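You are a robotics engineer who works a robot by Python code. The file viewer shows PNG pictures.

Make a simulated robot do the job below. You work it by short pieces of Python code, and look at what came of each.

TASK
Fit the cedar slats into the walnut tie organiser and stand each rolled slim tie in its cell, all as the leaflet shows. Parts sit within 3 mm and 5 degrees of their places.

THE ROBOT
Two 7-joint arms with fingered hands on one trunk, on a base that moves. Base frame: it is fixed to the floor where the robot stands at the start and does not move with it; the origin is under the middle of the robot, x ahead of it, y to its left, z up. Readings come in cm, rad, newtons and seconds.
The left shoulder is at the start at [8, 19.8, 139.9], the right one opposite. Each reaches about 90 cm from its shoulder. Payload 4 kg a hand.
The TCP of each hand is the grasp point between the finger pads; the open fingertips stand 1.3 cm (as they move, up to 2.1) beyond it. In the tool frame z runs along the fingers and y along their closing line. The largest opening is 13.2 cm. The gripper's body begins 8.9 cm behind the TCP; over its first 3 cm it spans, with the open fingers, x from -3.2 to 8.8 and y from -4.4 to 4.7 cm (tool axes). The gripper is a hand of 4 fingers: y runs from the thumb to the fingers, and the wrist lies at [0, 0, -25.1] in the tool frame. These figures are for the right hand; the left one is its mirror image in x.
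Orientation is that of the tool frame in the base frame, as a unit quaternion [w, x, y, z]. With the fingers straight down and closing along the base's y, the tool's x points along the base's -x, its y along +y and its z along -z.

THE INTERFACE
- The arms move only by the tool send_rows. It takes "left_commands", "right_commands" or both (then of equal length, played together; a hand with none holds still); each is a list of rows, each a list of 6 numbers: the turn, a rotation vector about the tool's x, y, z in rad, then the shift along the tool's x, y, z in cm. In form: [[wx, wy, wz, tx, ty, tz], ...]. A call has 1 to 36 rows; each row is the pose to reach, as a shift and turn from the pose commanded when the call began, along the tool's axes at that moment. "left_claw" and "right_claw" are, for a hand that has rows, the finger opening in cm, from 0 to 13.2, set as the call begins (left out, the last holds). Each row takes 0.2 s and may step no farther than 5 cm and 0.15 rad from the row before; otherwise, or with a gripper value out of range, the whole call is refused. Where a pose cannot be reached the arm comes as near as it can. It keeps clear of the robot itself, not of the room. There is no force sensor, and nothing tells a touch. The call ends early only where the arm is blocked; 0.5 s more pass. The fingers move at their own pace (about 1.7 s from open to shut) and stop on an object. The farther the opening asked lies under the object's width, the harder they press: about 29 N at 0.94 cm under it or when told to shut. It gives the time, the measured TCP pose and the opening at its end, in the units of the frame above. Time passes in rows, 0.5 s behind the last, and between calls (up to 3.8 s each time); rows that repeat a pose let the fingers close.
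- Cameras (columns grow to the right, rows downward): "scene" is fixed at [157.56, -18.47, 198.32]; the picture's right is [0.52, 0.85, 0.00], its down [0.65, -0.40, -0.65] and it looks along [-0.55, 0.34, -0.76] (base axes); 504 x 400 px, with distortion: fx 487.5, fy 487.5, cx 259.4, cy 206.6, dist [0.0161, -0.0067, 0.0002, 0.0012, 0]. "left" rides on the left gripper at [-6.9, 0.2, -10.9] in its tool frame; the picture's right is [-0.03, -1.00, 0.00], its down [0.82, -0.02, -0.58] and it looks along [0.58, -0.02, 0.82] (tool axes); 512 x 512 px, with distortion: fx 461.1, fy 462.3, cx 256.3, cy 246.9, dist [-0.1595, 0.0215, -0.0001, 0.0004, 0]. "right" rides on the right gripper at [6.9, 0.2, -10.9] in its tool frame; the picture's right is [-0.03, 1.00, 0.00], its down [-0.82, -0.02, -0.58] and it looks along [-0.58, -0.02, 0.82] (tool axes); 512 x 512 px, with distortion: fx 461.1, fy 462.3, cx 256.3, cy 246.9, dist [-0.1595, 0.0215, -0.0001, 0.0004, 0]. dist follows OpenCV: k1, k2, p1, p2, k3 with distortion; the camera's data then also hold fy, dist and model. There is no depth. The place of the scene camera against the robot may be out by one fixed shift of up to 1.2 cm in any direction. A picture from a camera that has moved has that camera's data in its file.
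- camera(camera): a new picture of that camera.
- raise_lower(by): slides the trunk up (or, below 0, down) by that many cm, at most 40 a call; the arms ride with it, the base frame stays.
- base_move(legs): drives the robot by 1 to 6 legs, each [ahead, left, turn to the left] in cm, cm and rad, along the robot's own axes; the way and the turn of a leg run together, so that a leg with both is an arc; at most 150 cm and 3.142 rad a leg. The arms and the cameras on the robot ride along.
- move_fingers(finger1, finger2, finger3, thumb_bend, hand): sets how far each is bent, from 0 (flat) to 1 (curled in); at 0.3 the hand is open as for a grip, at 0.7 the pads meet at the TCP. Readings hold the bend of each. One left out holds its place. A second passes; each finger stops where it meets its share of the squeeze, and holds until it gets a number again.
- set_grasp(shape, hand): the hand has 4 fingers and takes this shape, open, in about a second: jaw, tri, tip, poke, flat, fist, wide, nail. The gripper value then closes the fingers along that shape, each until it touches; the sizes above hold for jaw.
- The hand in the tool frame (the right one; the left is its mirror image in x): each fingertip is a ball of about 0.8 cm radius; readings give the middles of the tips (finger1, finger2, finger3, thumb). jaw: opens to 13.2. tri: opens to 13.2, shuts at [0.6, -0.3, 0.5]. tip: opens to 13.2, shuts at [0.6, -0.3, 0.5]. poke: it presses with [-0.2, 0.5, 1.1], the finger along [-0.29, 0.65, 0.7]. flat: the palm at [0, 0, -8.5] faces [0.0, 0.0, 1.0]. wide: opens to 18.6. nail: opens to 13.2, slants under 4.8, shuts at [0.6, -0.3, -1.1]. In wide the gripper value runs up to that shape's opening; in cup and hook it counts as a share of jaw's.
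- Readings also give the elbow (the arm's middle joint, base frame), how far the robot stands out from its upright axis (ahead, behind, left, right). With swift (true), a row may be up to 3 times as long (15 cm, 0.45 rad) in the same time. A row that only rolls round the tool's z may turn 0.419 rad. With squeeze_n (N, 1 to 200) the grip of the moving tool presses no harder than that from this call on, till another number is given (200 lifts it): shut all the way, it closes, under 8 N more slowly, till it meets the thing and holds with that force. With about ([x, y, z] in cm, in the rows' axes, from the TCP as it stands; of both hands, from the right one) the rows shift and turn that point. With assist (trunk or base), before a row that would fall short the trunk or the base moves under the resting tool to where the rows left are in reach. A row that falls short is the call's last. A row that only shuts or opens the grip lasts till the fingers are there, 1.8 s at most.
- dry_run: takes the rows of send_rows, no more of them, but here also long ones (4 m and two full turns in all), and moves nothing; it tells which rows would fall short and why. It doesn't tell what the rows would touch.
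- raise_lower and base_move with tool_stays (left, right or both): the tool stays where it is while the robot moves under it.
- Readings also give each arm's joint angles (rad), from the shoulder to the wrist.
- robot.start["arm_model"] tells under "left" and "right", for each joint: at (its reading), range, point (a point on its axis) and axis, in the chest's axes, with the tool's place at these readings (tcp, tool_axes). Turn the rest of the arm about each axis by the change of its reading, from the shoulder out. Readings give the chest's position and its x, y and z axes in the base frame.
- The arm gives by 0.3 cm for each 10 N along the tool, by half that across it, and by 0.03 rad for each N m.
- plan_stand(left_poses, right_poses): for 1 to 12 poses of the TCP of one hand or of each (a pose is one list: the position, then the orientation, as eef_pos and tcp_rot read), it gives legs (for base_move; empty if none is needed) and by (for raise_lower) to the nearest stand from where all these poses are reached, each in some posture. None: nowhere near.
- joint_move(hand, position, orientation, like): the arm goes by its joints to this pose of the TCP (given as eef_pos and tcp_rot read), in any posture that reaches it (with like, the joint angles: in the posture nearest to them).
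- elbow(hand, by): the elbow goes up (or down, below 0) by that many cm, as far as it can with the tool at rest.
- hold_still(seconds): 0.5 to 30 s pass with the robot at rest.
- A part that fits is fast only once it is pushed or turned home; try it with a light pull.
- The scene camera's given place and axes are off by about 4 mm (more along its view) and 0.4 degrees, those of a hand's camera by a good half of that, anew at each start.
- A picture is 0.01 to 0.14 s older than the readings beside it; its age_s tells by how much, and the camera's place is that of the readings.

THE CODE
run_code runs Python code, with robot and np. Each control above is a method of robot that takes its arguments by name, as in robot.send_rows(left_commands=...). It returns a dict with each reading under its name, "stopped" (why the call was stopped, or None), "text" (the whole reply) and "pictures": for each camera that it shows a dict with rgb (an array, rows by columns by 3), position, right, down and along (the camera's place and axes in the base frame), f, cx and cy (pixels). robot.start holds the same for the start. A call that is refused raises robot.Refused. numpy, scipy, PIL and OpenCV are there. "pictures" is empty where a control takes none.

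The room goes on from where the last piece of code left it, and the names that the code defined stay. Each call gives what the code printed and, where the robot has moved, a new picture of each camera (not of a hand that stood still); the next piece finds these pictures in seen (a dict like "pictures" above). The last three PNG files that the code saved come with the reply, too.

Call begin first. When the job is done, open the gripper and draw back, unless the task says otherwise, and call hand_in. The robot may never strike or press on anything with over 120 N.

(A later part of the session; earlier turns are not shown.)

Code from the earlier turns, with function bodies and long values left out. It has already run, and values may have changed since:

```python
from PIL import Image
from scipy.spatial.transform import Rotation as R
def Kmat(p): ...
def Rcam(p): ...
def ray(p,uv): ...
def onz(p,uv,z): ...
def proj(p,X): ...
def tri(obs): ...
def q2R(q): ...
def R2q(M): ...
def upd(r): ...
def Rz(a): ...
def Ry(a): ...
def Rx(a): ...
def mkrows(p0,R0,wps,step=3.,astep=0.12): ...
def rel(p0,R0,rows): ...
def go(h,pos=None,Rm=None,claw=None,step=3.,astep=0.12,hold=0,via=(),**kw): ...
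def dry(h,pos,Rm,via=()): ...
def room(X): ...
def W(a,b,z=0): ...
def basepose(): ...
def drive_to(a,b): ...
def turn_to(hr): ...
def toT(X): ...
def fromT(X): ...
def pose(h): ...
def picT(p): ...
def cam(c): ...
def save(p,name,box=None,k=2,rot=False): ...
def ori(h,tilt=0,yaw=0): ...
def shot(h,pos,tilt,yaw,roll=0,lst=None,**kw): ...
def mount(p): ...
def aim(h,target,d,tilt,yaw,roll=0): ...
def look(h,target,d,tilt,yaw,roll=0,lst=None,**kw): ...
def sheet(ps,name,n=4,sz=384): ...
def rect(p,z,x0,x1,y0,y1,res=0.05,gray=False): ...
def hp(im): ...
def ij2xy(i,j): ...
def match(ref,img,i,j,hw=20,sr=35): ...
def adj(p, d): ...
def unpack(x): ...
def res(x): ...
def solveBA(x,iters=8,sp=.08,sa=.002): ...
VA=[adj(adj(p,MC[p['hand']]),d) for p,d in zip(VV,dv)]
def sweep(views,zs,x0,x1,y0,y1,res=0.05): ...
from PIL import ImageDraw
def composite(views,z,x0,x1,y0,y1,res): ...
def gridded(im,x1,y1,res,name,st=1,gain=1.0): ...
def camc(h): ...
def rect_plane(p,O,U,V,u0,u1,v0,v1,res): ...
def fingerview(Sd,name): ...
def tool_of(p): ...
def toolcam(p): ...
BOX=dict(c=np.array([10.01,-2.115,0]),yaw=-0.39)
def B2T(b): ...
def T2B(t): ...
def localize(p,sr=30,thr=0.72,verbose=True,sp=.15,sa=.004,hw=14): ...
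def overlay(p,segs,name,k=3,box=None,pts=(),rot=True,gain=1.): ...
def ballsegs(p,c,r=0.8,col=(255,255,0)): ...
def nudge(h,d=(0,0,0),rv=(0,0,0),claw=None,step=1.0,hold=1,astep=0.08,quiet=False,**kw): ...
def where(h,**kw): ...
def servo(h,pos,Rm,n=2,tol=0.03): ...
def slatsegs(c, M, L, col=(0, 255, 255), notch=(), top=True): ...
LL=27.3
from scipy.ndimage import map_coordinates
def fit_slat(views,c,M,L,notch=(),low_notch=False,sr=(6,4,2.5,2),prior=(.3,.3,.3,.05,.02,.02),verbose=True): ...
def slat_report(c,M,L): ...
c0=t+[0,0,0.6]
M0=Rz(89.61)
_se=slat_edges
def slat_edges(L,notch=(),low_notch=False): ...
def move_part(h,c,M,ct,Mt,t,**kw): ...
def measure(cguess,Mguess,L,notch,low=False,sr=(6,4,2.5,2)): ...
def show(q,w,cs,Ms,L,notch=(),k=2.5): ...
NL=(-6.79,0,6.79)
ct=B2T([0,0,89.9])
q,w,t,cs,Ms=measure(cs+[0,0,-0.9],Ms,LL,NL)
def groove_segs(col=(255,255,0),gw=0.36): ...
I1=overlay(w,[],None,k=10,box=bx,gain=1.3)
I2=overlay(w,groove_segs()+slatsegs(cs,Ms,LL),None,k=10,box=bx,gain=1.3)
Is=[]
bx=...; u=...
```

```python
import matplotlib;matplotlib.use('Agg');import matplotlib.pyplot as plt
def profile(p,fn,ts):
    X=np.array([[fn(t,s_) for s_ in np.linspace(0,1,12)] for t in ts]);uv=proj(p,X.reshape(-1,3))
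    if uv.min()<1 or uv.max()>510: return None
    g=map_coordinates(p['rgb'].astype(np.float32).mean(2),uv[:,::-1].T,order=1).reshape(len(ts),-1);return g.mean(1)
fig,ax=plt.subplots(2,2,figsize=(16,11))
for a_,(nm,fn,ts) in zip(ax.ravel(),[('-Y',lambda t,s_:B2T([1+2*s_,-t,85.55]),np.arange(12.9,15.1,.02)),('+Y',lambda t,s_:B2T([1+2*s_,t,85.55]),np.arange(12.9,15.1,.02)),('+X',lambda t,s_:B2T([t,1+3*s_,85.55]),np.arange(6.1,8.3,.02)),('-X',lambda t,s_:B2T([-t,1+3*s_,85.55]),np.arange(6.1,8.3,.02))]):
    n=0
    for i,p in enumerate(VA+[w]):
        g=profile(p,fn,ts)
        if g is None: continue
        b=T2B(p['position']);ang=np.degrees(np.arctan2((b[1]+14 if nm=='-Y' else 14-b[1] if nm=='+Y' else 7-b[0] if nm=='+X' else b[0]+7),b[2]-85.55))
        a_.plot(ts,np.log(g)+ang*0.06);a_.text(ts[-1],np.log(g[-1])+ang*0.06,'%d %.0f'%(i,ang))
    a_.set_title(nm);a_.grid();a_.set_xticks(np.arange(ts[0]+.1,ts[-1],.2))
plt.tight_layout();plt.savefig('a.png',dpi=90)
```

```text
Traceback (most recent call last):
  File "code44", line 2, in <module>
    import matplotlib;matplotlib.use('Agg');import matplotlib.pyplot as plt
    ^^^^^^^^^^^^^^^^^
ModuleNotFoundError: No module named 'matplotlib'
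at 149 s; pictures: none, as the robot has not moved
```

```python
def profile(p,fn,ts):
    X=np.array([[fn(t,s_) for s_ in np.linspace(0,1,12)] for t in ts]);uv=proj(p,X.reshape(-1,3))
    if uv.min()<1 or uv.max()>510: return None
    g=np.stack([map_coordinates(p['rgb'][:,:,c].astype(np.float32),uv[:,::-1].T,order=3).reshape(len(ts),-1).mean(1) for c in range(3)],1);return g
S=Image.new('RGB',(1500,1200),(255,255,255));d=ImageDraw.Draw(S)
for k,(nm,fn,t0) in enumerate([('-Y',lambda t,s_:B2T([1+2*s_,-t,85.55]),12.9),('+Y',lambda t,s_:B2T([1+2*s_,t,85.55]),12.9),('+X',lambda t,s_:B2T([t,1+3*s_,85.55]),6.1),('-X',lambda t,s_:B2T([-t,1+3*s_,85.55]),6.1)]):
    ts=t0+np.arange(0,2.2,2.2/660);ox,oy=(k%2)*750,(k//2)*600;rows=[]
    for i,p in enumerate(VA+[w]):
        g=profile(p,fn,ts[::6])
        if g is None: continue
        b=T2B(p['position']);ang=np.degrees(np.arctan2((b[1]+14 if nm=='-Y' else 14-b[1] if nm=='+Y' else 7-b[0] if nm=='+X' else b[0]+7),b[2]-85.55));rows.append((ang,i,g))
    rows.sort(key=lambda r:r[0])
    for n,(ang,i,g) in enumerate(rows):
        im=np.clip(g/np.percentile(g[:,0],60)*170,0,255).astype(np.uint8)[None]
        S.paste(Image.fromarray(im).resize((660,26),Image.BICUBIC),(ox,oy+20+n*28));d.text((ox+665,oy+26+n*28),'%s %d %.0f'%(nm,i,ang),fill=0)
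    for t in np.arange(t0+.1,t0+2.2,.2):
        x=ox+(t-t0)*300+3;d.line([(x,oy+12),(x,oy+20+len(rows)*28)],fill=(0,200,255));d.text((x-8,oy),'%.1f'%t,fill=0)
S.save('a.png')
```

```text
at 149 s; pictures: a.png
```

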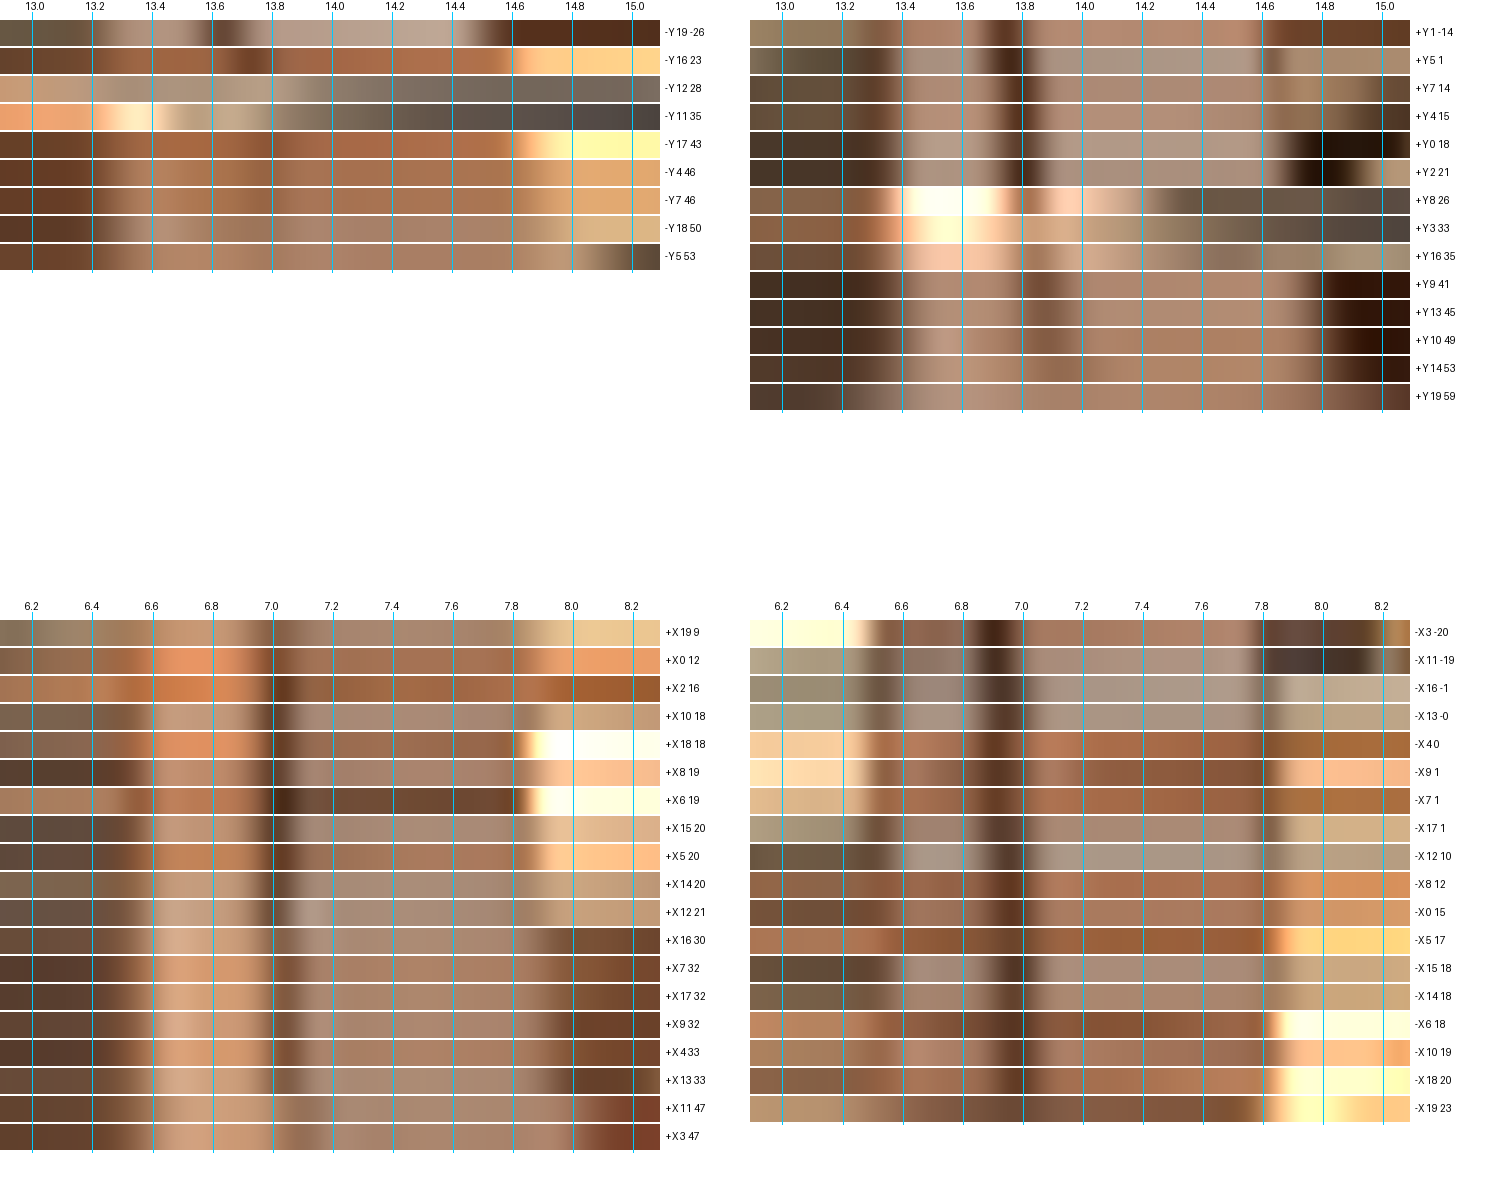

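```python
BOX['c']=BOX['c']+np.array([0.01,0.035,0]);ZR=85.65
nudge('left',(-0.04,0.17,0.08),hold=2)
q,w,t,cs,Ms=measure(cs+[-0.04,0.17,0.08],Ms,LL,NL)
def zoom(w,X,segs,name,hw=35,k=10):
    u=proj(w,X)[0].astype(int);bx=(u[0]-hw,u[1]-hw,u[0]+hw,u[1]+hw)
    I1=overlay(w,[],None,k=k,box=bx,gain=1.3);I2=overlay(w,segs,None,k=k,box=bx,gain=1.3)
    Image.fromarray(np.hstack([np.array(I1),np.array(I2)])).save(name)
zoom(w,B2T([0,-13.7,86.5]),slatsegs(cs,Ms,LL),'a.png')
```

```text
left now [10.06 -2.2  88.43] open 0.13
loc left n 50 med 0.16 shift [ 0.04  0.08 -0.01] rot [-0.08  0.02  0.01]
loc right n 152 med 0.08 shift [-0.05 -0.19  0.11] rot [ 0.06  0.02 -0.07]
fit n [106, 137] med 0.33 d [-0.16 -0.02 -0.1 ] [ 0.   -2.86  0.15]
  end -1 top [  0.09 -13.61  89.25] bottom [  0.11 -13.65  85.05]
  end 1 top [-0.04 13.69 89.  ] bottom [-0.01 13.65 84.8 ]
at 150 s; pictures: scene, a.png
```

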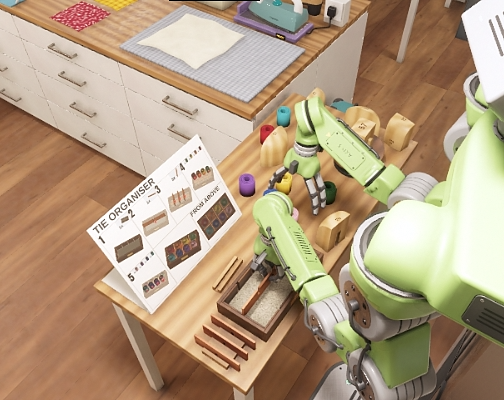

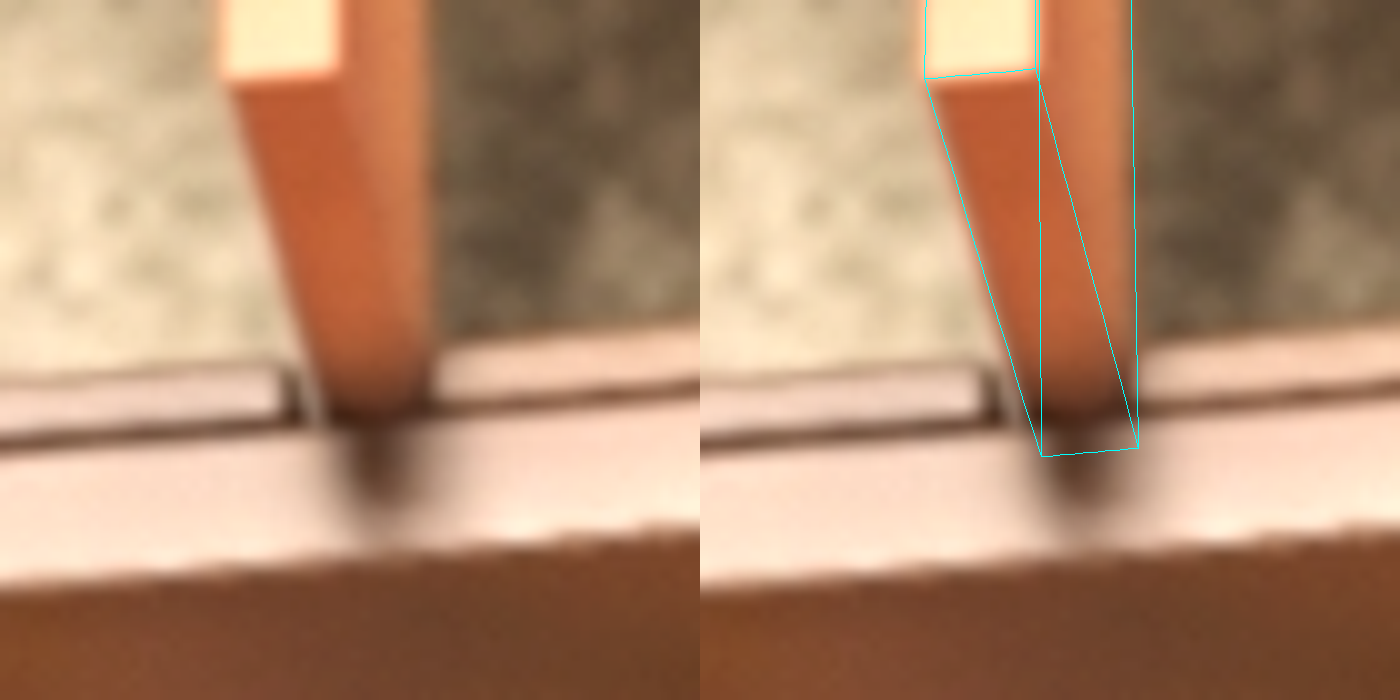

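```python
nudge('left',(-0.03,0,-1.3),step=0.25,hold=2)
q,w,t,cs,Ms=measure(cs+[0,0,-1.3],Ms,LL,NL)
if abs(Ms[2,0])<0.025:
    nudge('left',(0,0,-1.6),step=0.25,hold=2)
    q,w,t,cs,Ms=measure(cs+[0,0,-1.6],Ms,LL,NL)
show(q,w,cs,Ms,LL,NL,k=2)
```

```text
left now [10.03 -2.12 87.02] open 0.13
loc left n 49 med 0.15 shift [-0.1   0.22  0.01] rot [-0.05 -0.03 -0.05]
loc right n 143 med 0.1 shift [-0.03 -0.19  0.08] rot [ 0.08  0.04 -0.04]
fit n [106, 133] med 0.36 d [ 0.01 -0.   -0.  ] [ 0.04 -0.32  0.02]
  end -1 top [  0.09 -13.6   87.87] bottom [  0.12 -13.61  83.67]
  end 1 top [-0.04 13.7  87.77] bottom [-0.02 13.69 83.57]
left now [ 9.87 -2.04 85.49] open 0.18
loc left n 58 med 0.17 shift [-0.16  0.16  0.  ] rot [ 0.05 -0.06  0.05]
loc right n 134 med 0.11 shift [-0.03 -0.18  0.1 ] rot [ 0.07  0.05 -0.05]
fit n [106, 121] med 0.34 d [-0.    0.04  0.01] [-0.16 -0.07 -0.11]
  end -1 top [  0.03 -13.6   86.27] bottom [  0.06 -13.61  82.07]
  end 1 top [-0.05 13.7  86.2 ] bottom [-0.02 13.69 82.  ]
at 153 s; pictures: scene, left, a.png, b.png
```

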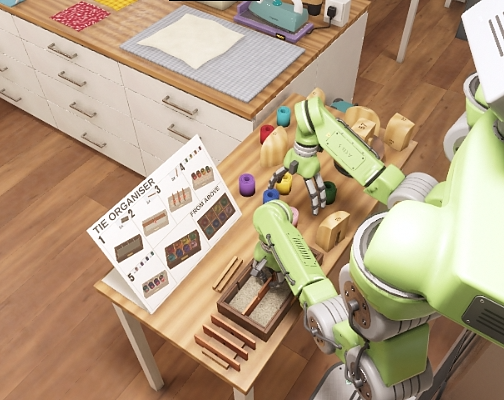

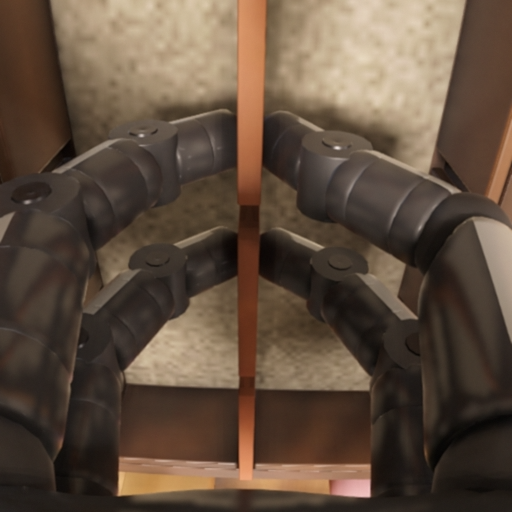

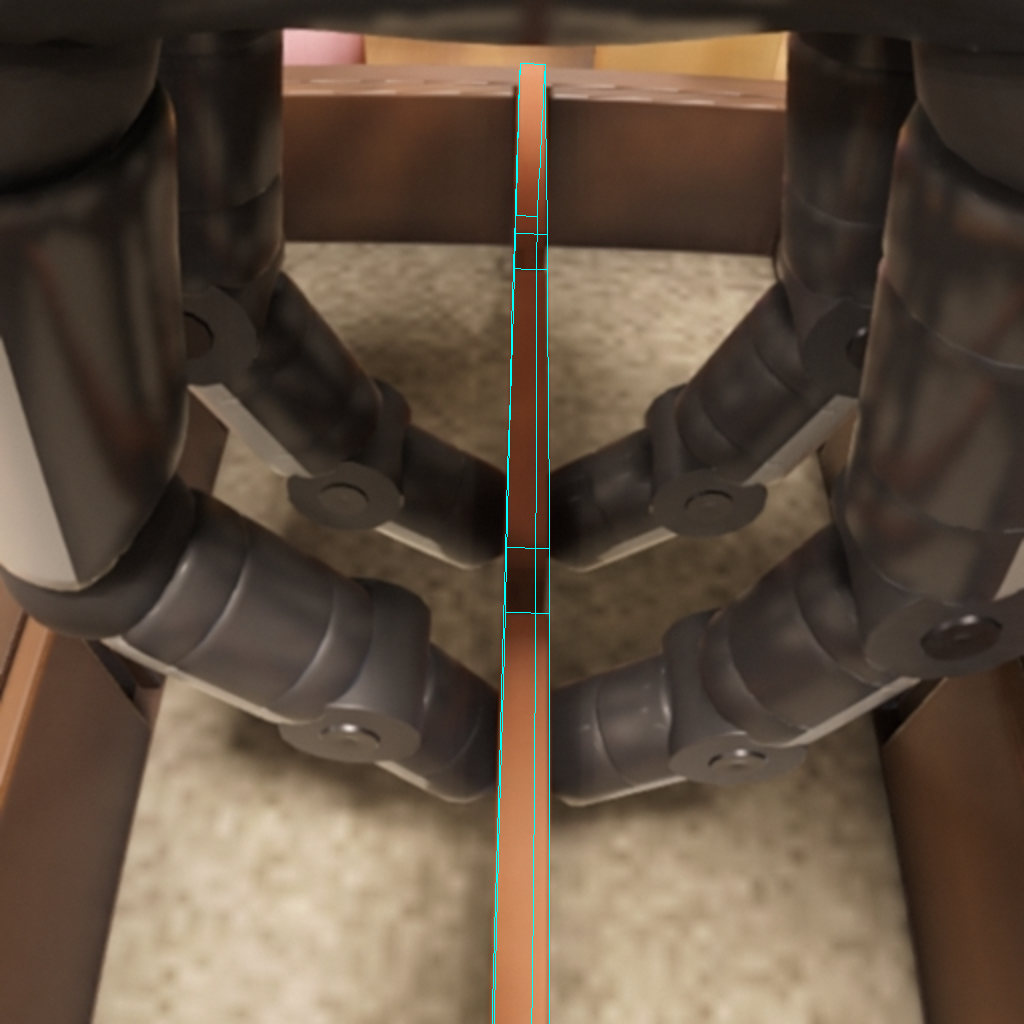

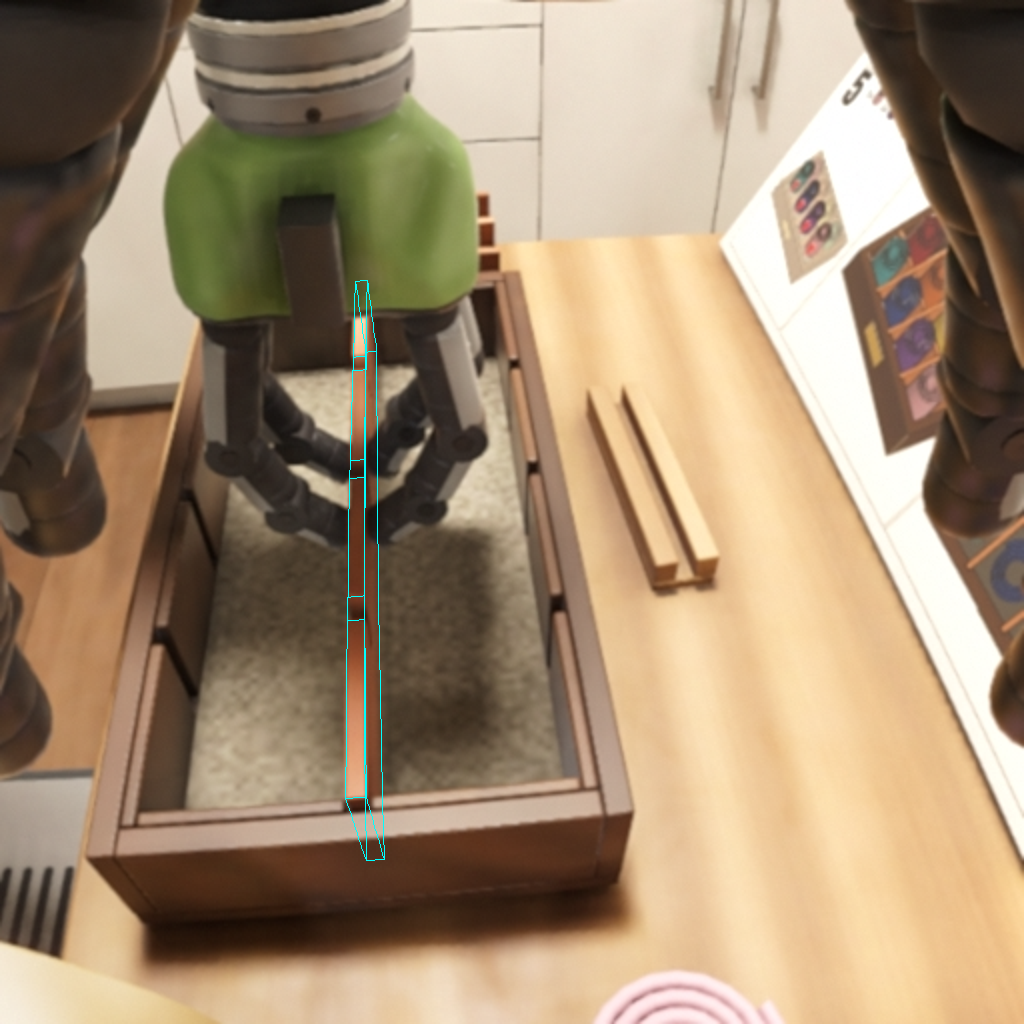

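```python
nudge('left',(0,0,-0.75),step=0.2,hold=2)
q,w,t,cs,Ms=measure(cs+[0,0,-0.7],Ms,LL,NL);print('tcp',t,'slat-tcp',cs[2]-t[2])
nudge('left',claw=2.0,hold=4)
nudge('left',(0,0,9),step=1.5,hold=2)
q,w,t,cs,Ms=measure(cs,Ms,LL,NL);show(q,w,cs,Ms,LL,NL,k=2)
```

```text
left now [ 9.93 -2.16 84.86] open 0.18
loc left n 58 med 0.13 shift [-0.05  0.1  -0.02] rot [0.   0.04 0.  ]
loc right n 131 med 0.09 shift [-0.02 -0.05  0.01] rot [-0.    0.05 -0.01]
fit n [90, 117] med 0.29 d [-0.04  0.04  0.11] [ 0.26 -0.08 -0.14]
  end -1 top [ -0.05 -13.64  85.66] bottom [ -0.03 -13.64  81.46]
  end 1 top [-0.06 13.66 85.63] bottom [-0.05 13.66 81.43]
tcp [ 9.97 -2.12 84.98] slat-tcp 0.6702358302281226
left now [ 9.95 -2.2  84.71] open 2.01
left now [10.1  -2.04 93.64] open 2.01
loc left n 89 med 0.14 shift [-0.15  0.15 -0.02] rot [ 0.12 -0.08  0.04]
loc right n 245 med 0.08 shift [-0.05 -0.05  0.01] rot [-0.01  0.   -0.03]
fit n [103, 128] med 0.22 d [ 0.01  0.01 -0.01] [-0.31 -0.04  0.01]
  end -1 top [ -0.05 -13.62  85.64] bottom [ -0.01 -13.63  81.44]
  end 1 top [-0.07 13.68 85.63] bottom [-0.03 13.67 81.43]
at 158 s; pictures: scene, left, a.png, b.png
```

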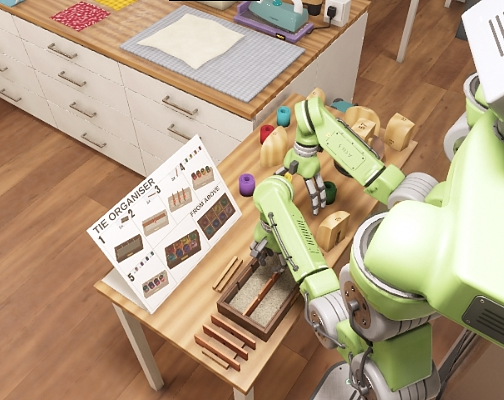

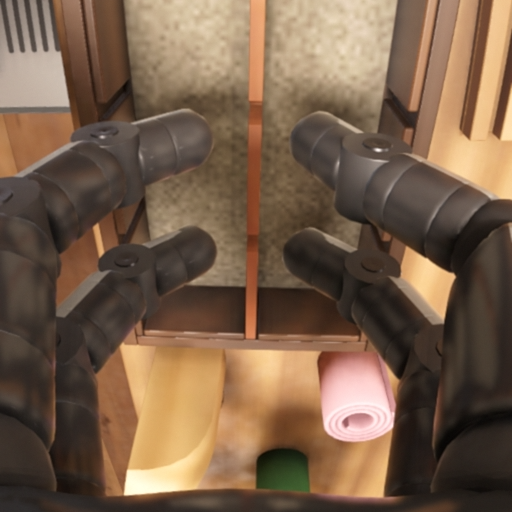

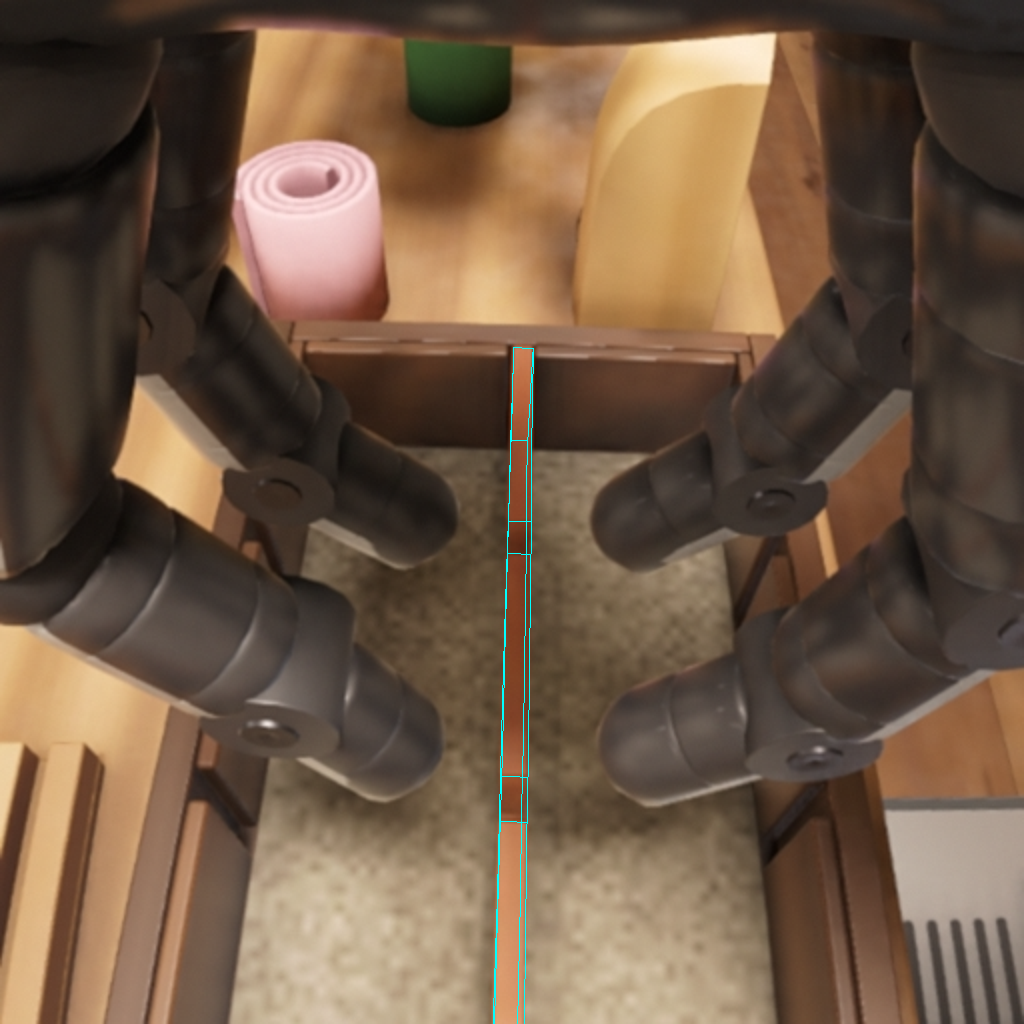

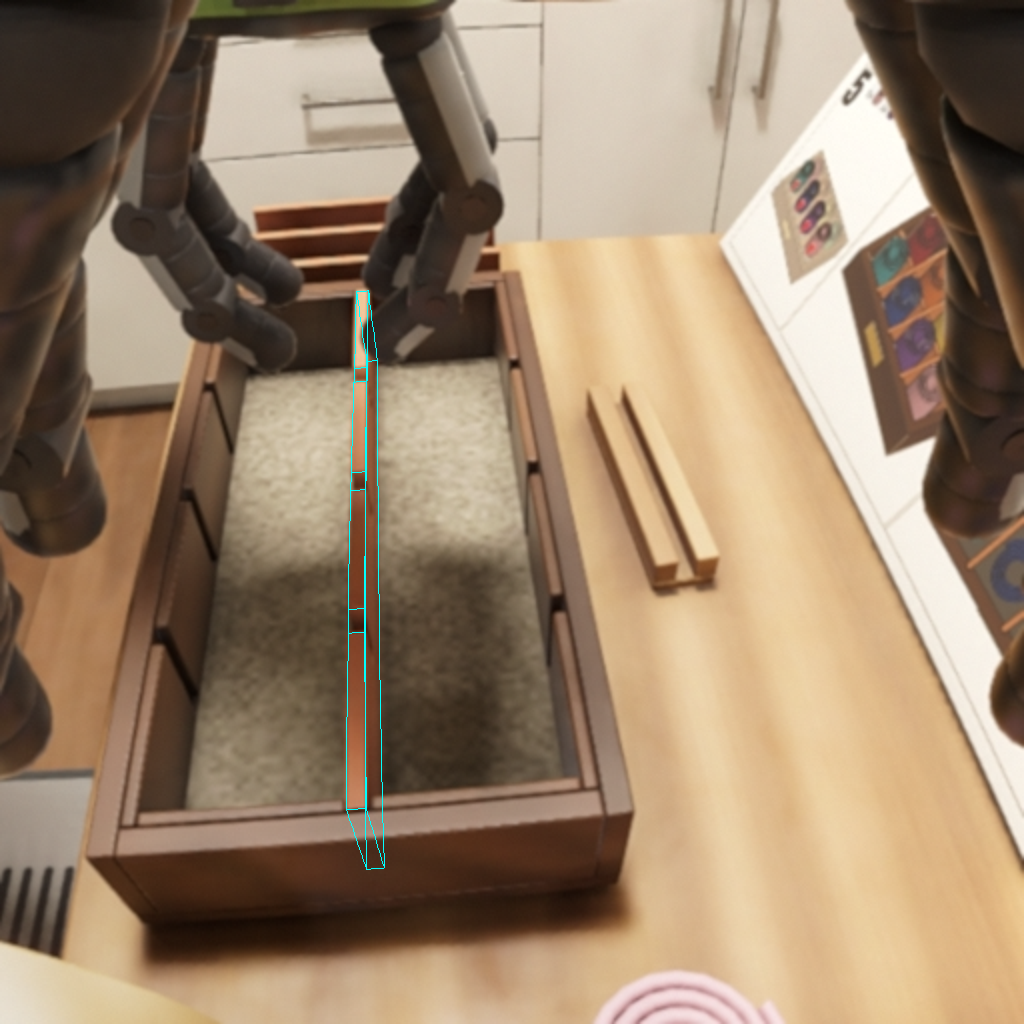

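```python
SH=4.3;SL=13.8
SS={'A':np.array([10.39,15.75,85.02]),'B':np.array([10.39,19.13,85.02]),'C':np.array([10.39,22.53,85.02])};SSM=Rz(-0.33)
RS=ori('left',0,-0.33)
r=go('left',SS['C']+[0,0,3.0],RS,claw=1.4,via=[(np.array([10.4,15,95]),ori('left',0,-20)),(SS['C']+[0,0,7],RS)],hold=2)
def rackcheck(names,tgt):
    q=camc('left');t,M=tool_of(q)
    c,Mm=fit_slat([q],SS[tgt],SSM,SL,notch=(0,),low_notch=True,prior=(.2,.3,.08,.01,.003,.01))
    t2,_=pose('left')
    print('tcp cam',t,'tcp read',t2,'slat-tcp',c-t,'yaw diff',np.degrees(R.from_matrix(Mm@SSM.T@RS@M.T).as_rotvec()))
    overlay(q,sum([slatsegs(SS[n]+c-SS[tgt],Mm,SL) for n in names],[]),'a.png',k=2)
    return c-t,R.from_matrix(Mm@SSM.T@RS@M.T).as_rotvec(),(t[2]+t2[2])/2
d,rv,z=rackcheck('ABC','C')
```

```text
left at [10.54 22.57 87.95] err [ 0.15  0.04 -0.07] ang 0.44 open 1.37
fit n [50] med 0.2 d [-0.39  0.13  0.49] [-0.    0.04 -0.15]
tcp cam [10.51 22.69 88.08] tcp read [10.54 22.57 87.95] slat-tcp [-0.52 -0.02 -2.56] yaw diff [ 0.08 -0.17 -0.28]
at 162 s; pictures: scene, left, a.png
```

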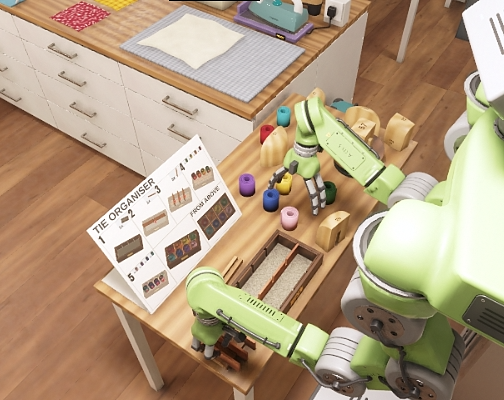

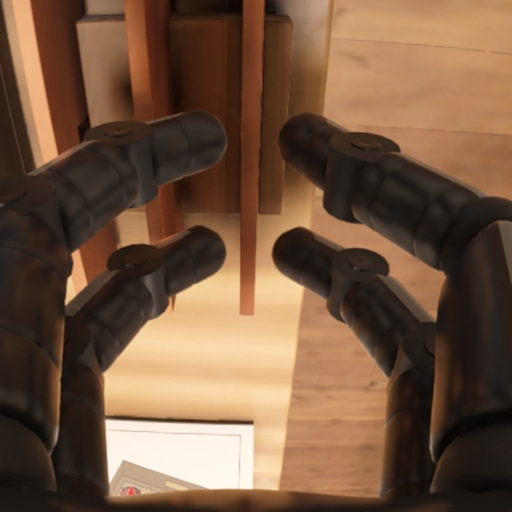

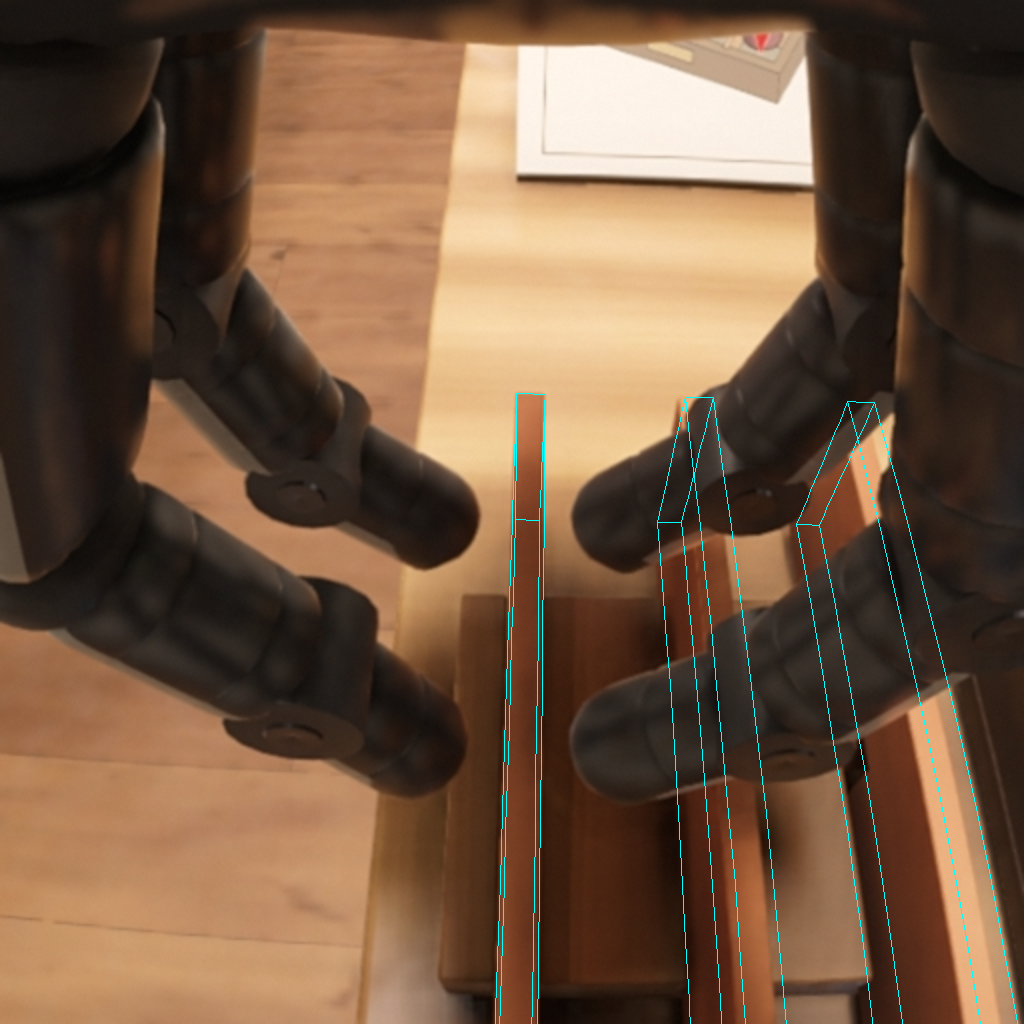

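```python
STH=0.6
def rackcheck(names,tgt):
    q=camc('left');t,M=tool_of(q)
    c,Mm=fit_slat([q],SS[tgt],SSM,SL,notch=(0,),low_notch=True,prior=(.3,.3,.001,.0002,.0002,.01))
    t2,_=pose('left')
    print('tcp cam',t,'tcp read',t2,'slat-tcp',c-t,'rot diff',np.degrees(R.from_matrix(Mm@SSM.T@RS@M.T).as_rotvec()))
    overlay(q,sum([slatsegs(SS[n]+c-SS[tgt],Mm,SL) for n in names],[]),'a.png',k=2)
    return c-t,R.from_matrix(Mm@SSM.T@RS@M.T).as_rotvec(),(t[2]+t2[2])/2
d,rv,z=rackcheck('ABC','C')
nudge('left',(d[0],d[1],85.5-z),rv,step=0.6,hold=2)
d,rv,z=rackcheck('ABC','C')
```

```text
fit n [52] med 0.22 d [ 0.07  0.13 -0.  ] [ 0.    0.   -0.16]
tcp cam [10.51 22.69 88.08] tcp read [10.54 22.57 87.95] slat-tcp [-0.05 -0.03 -3.06] rot diff [ 0.08 -0.21 -0.28]
left now [10.25 22.53 85.65] open 1.37
fit n [54] med 0.34 d [-0.07 -0.07 -0.  ] [ 0.    0.   -0.06]
tcp cam [10.3  22.38 85.62] tcp read [10.25 22.53 85.65] slat-tcp [ 0.02  0.08 -0.6 ] rot diff [ 0.07 -0.36  0.25]
at 163 s; pictures: scene, left, a.png
```

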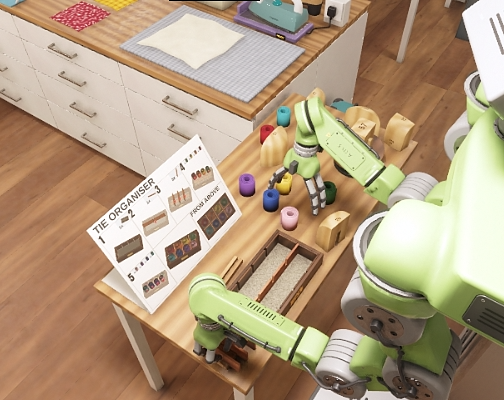

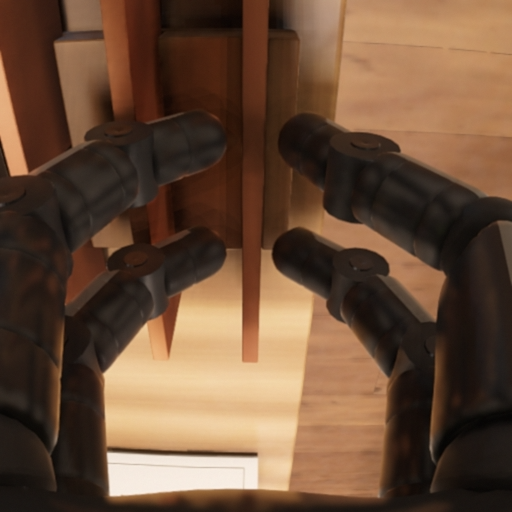

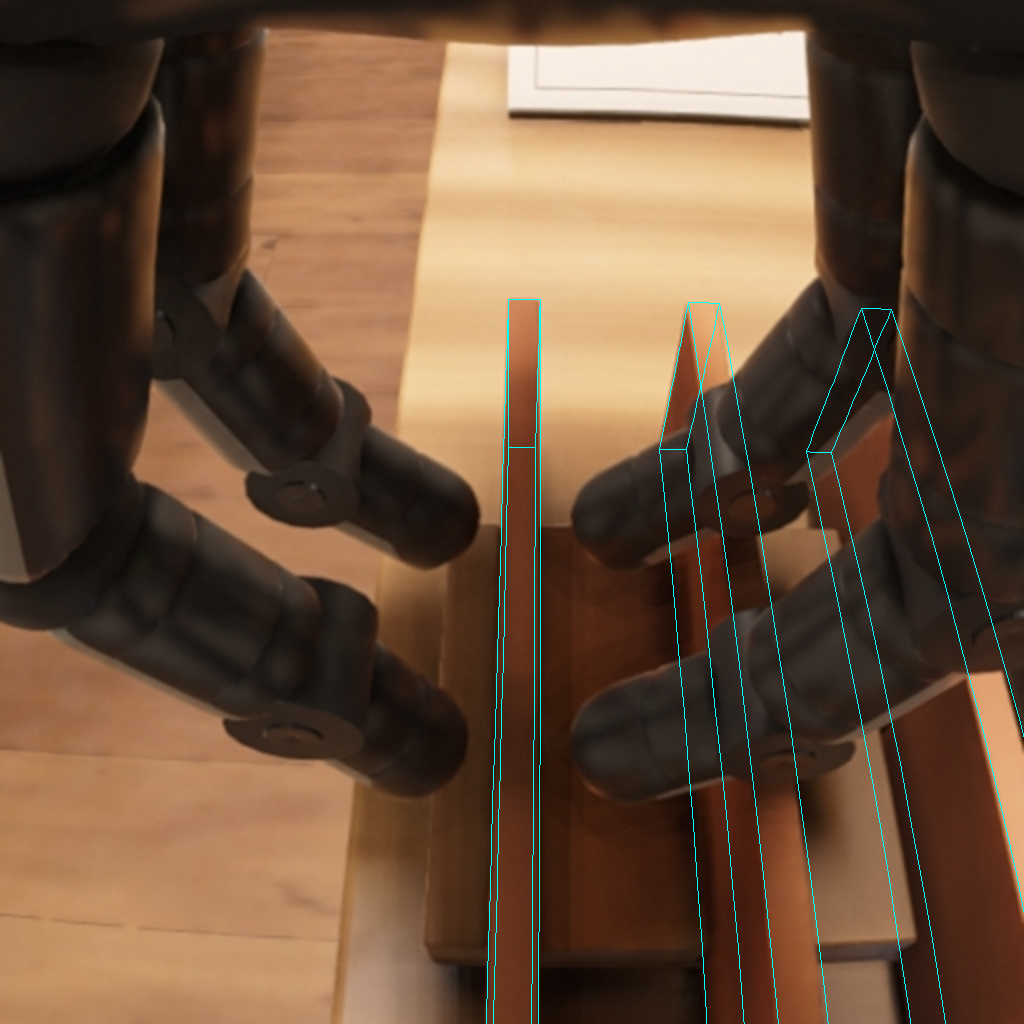

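```python
nudge('left',(0,0.06,85.1-z),step=0.25,hold=2)
d,rv,z=rackcheck('ABC','C')
r=nudge('left',claw=0,hold=5,squeeze_n=12);print(r['left_fingertips'])
G0=camc('left');save(G0,'b.png',rot=True)
nudge('left',(0,0,0.8),step=0.25,hold=2)
G1=camc('left');save(G1,'c.png',rot=True)
```

```text
left now [10.23 22.63 85.04] open 1.37
fit n [54] med 0.26 d [-0.02  0.01 -0.  ] [-0.    0.   -0.09]
tcp cam [10.12 22.44 85.14] tcp read [10.23 22.63 85.04] slat-tcp [ 0.25  0.11 -0.12] rot diff [ 0.16 -0.3   0.23]
left now [10.24 22.64 85.04] open 0.2
[[-1.81, 0.82, 0.53], [1.76, 0.9, 0.49], [1.89, -0.81, 0.48], [-1.79, -0.88, 0.62]]
left now [10.19 22.56 85.85] open 0.21
at 168 s; pictures: scene, left, a.png, b.png, c.png
```

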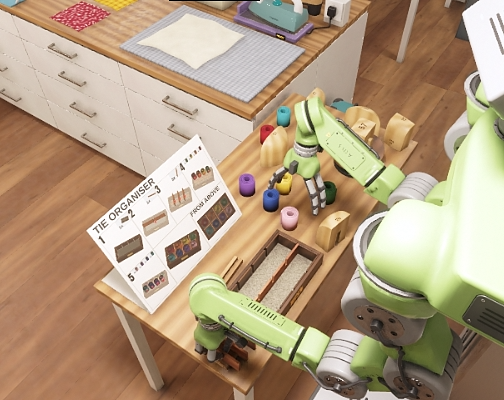

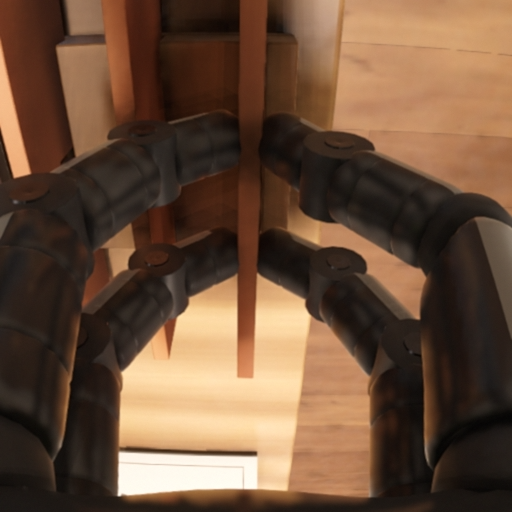

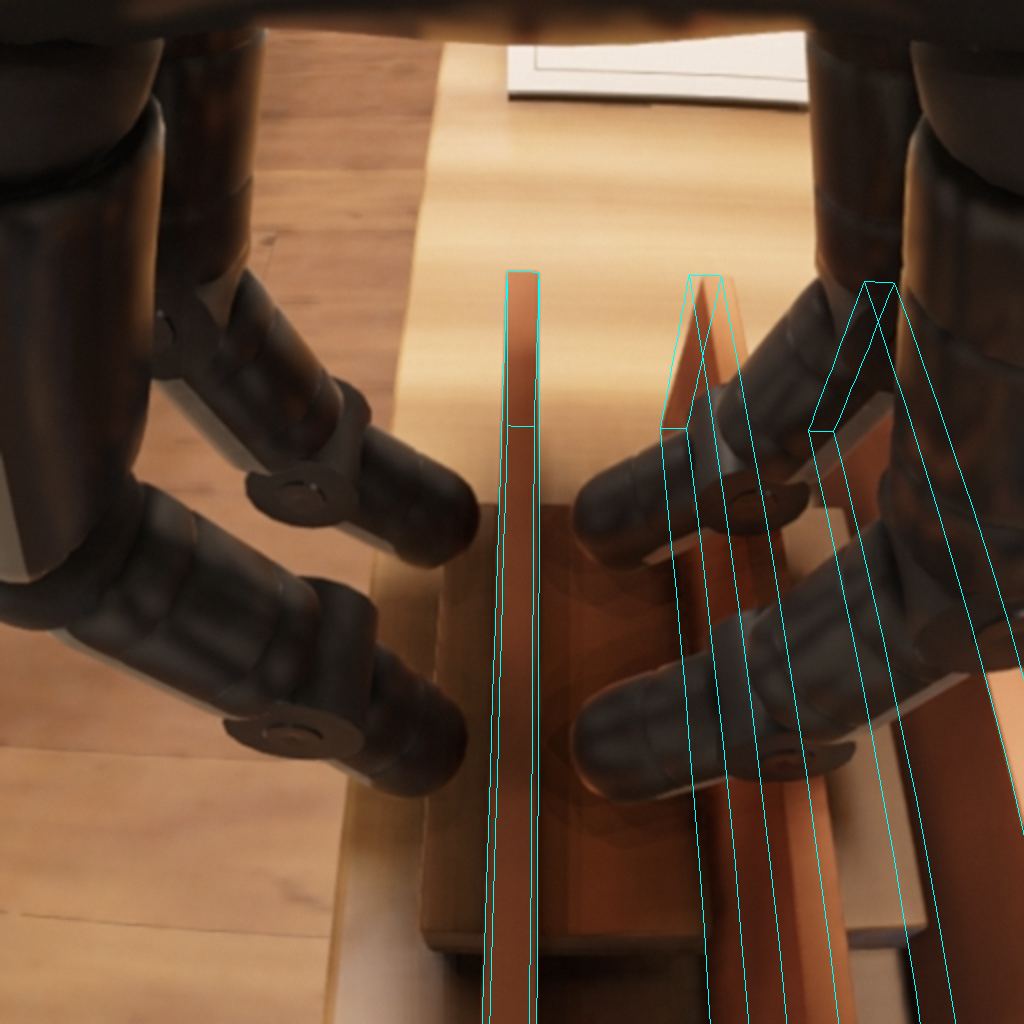

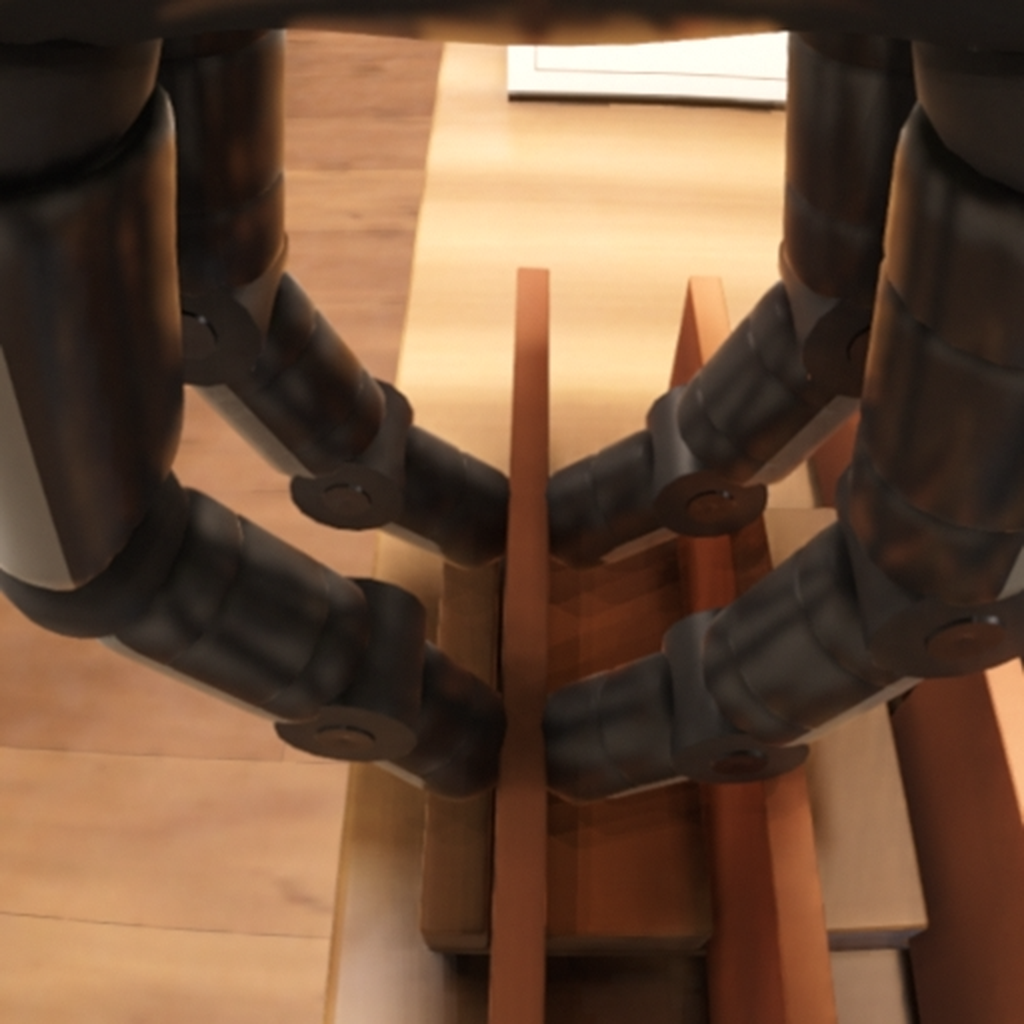

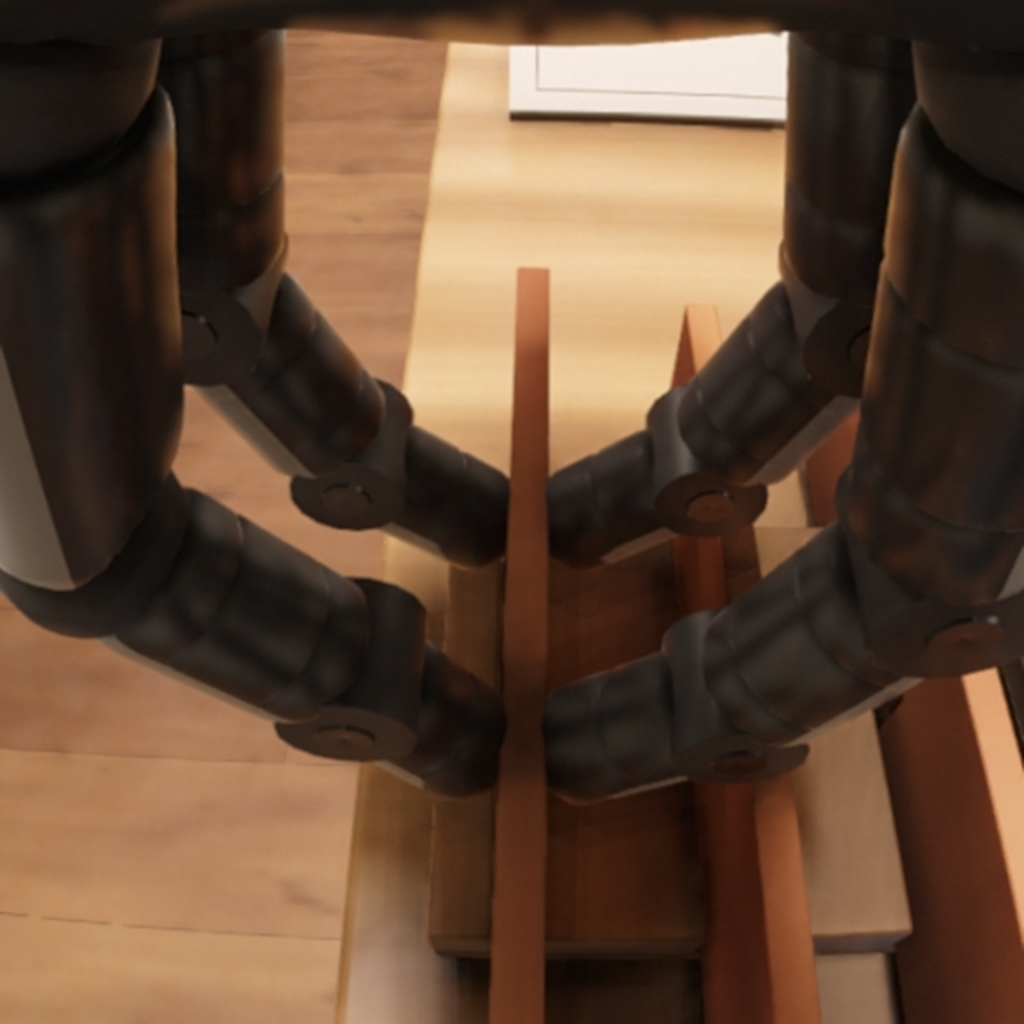

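```python
nudge('left',(0,0,1.2),step=0.4,hold=0)
nudge('left',(0,0,4.4),step=1.2,hold=1)
RB=ori('left',0,-0.39);MB=Rz(-0.39)
r=go('left',B2T([-0.2,6.79,91.2]),RB,step=2,hold=2)
q,t,M=where('left')
q,w,t,cs,Ms=measure(t+[0.2,0,-0.08],MB,SL,(0,),low=True);show(q,w,cs,Ms,SL)
```

```text
left now [10.27 22.5  86.94] open 0.21
left now [10.28 22.5  91.4 ] open 0.21
left at [ 9.69  4.71 91.08] err [-0.17 -0.01 -0.12] ang 0.36 open 0.21
loc left n 36 med 0.15 shift [-0.12  0.07  0.  ] rot [ 0.01 -0.02 -0.01]
loc left n 37 med 0.19 shift [-0.13  0.07  0.  ] rot [ 0.02 -0.03 -0.02]
loc right n 246 med 0.08 shift [-0.06 -0.06  0.03] rot [-0.02  0.01 -0.04]
fit n [46, 97] med 0.29 d [ 0.   -0.    0.04] [ 0.37 -0.83 -0.48]
  end -1 top [-7.08  6.71 91.1 ] bottom [-7.02  6.74 86.8 ]
  end 1 top [ 6.72  6.6  91.3 ] bottom [ 6.78  6.63 87.  ]
at 173 s; pictures: scene, left, a.png, b.png
```

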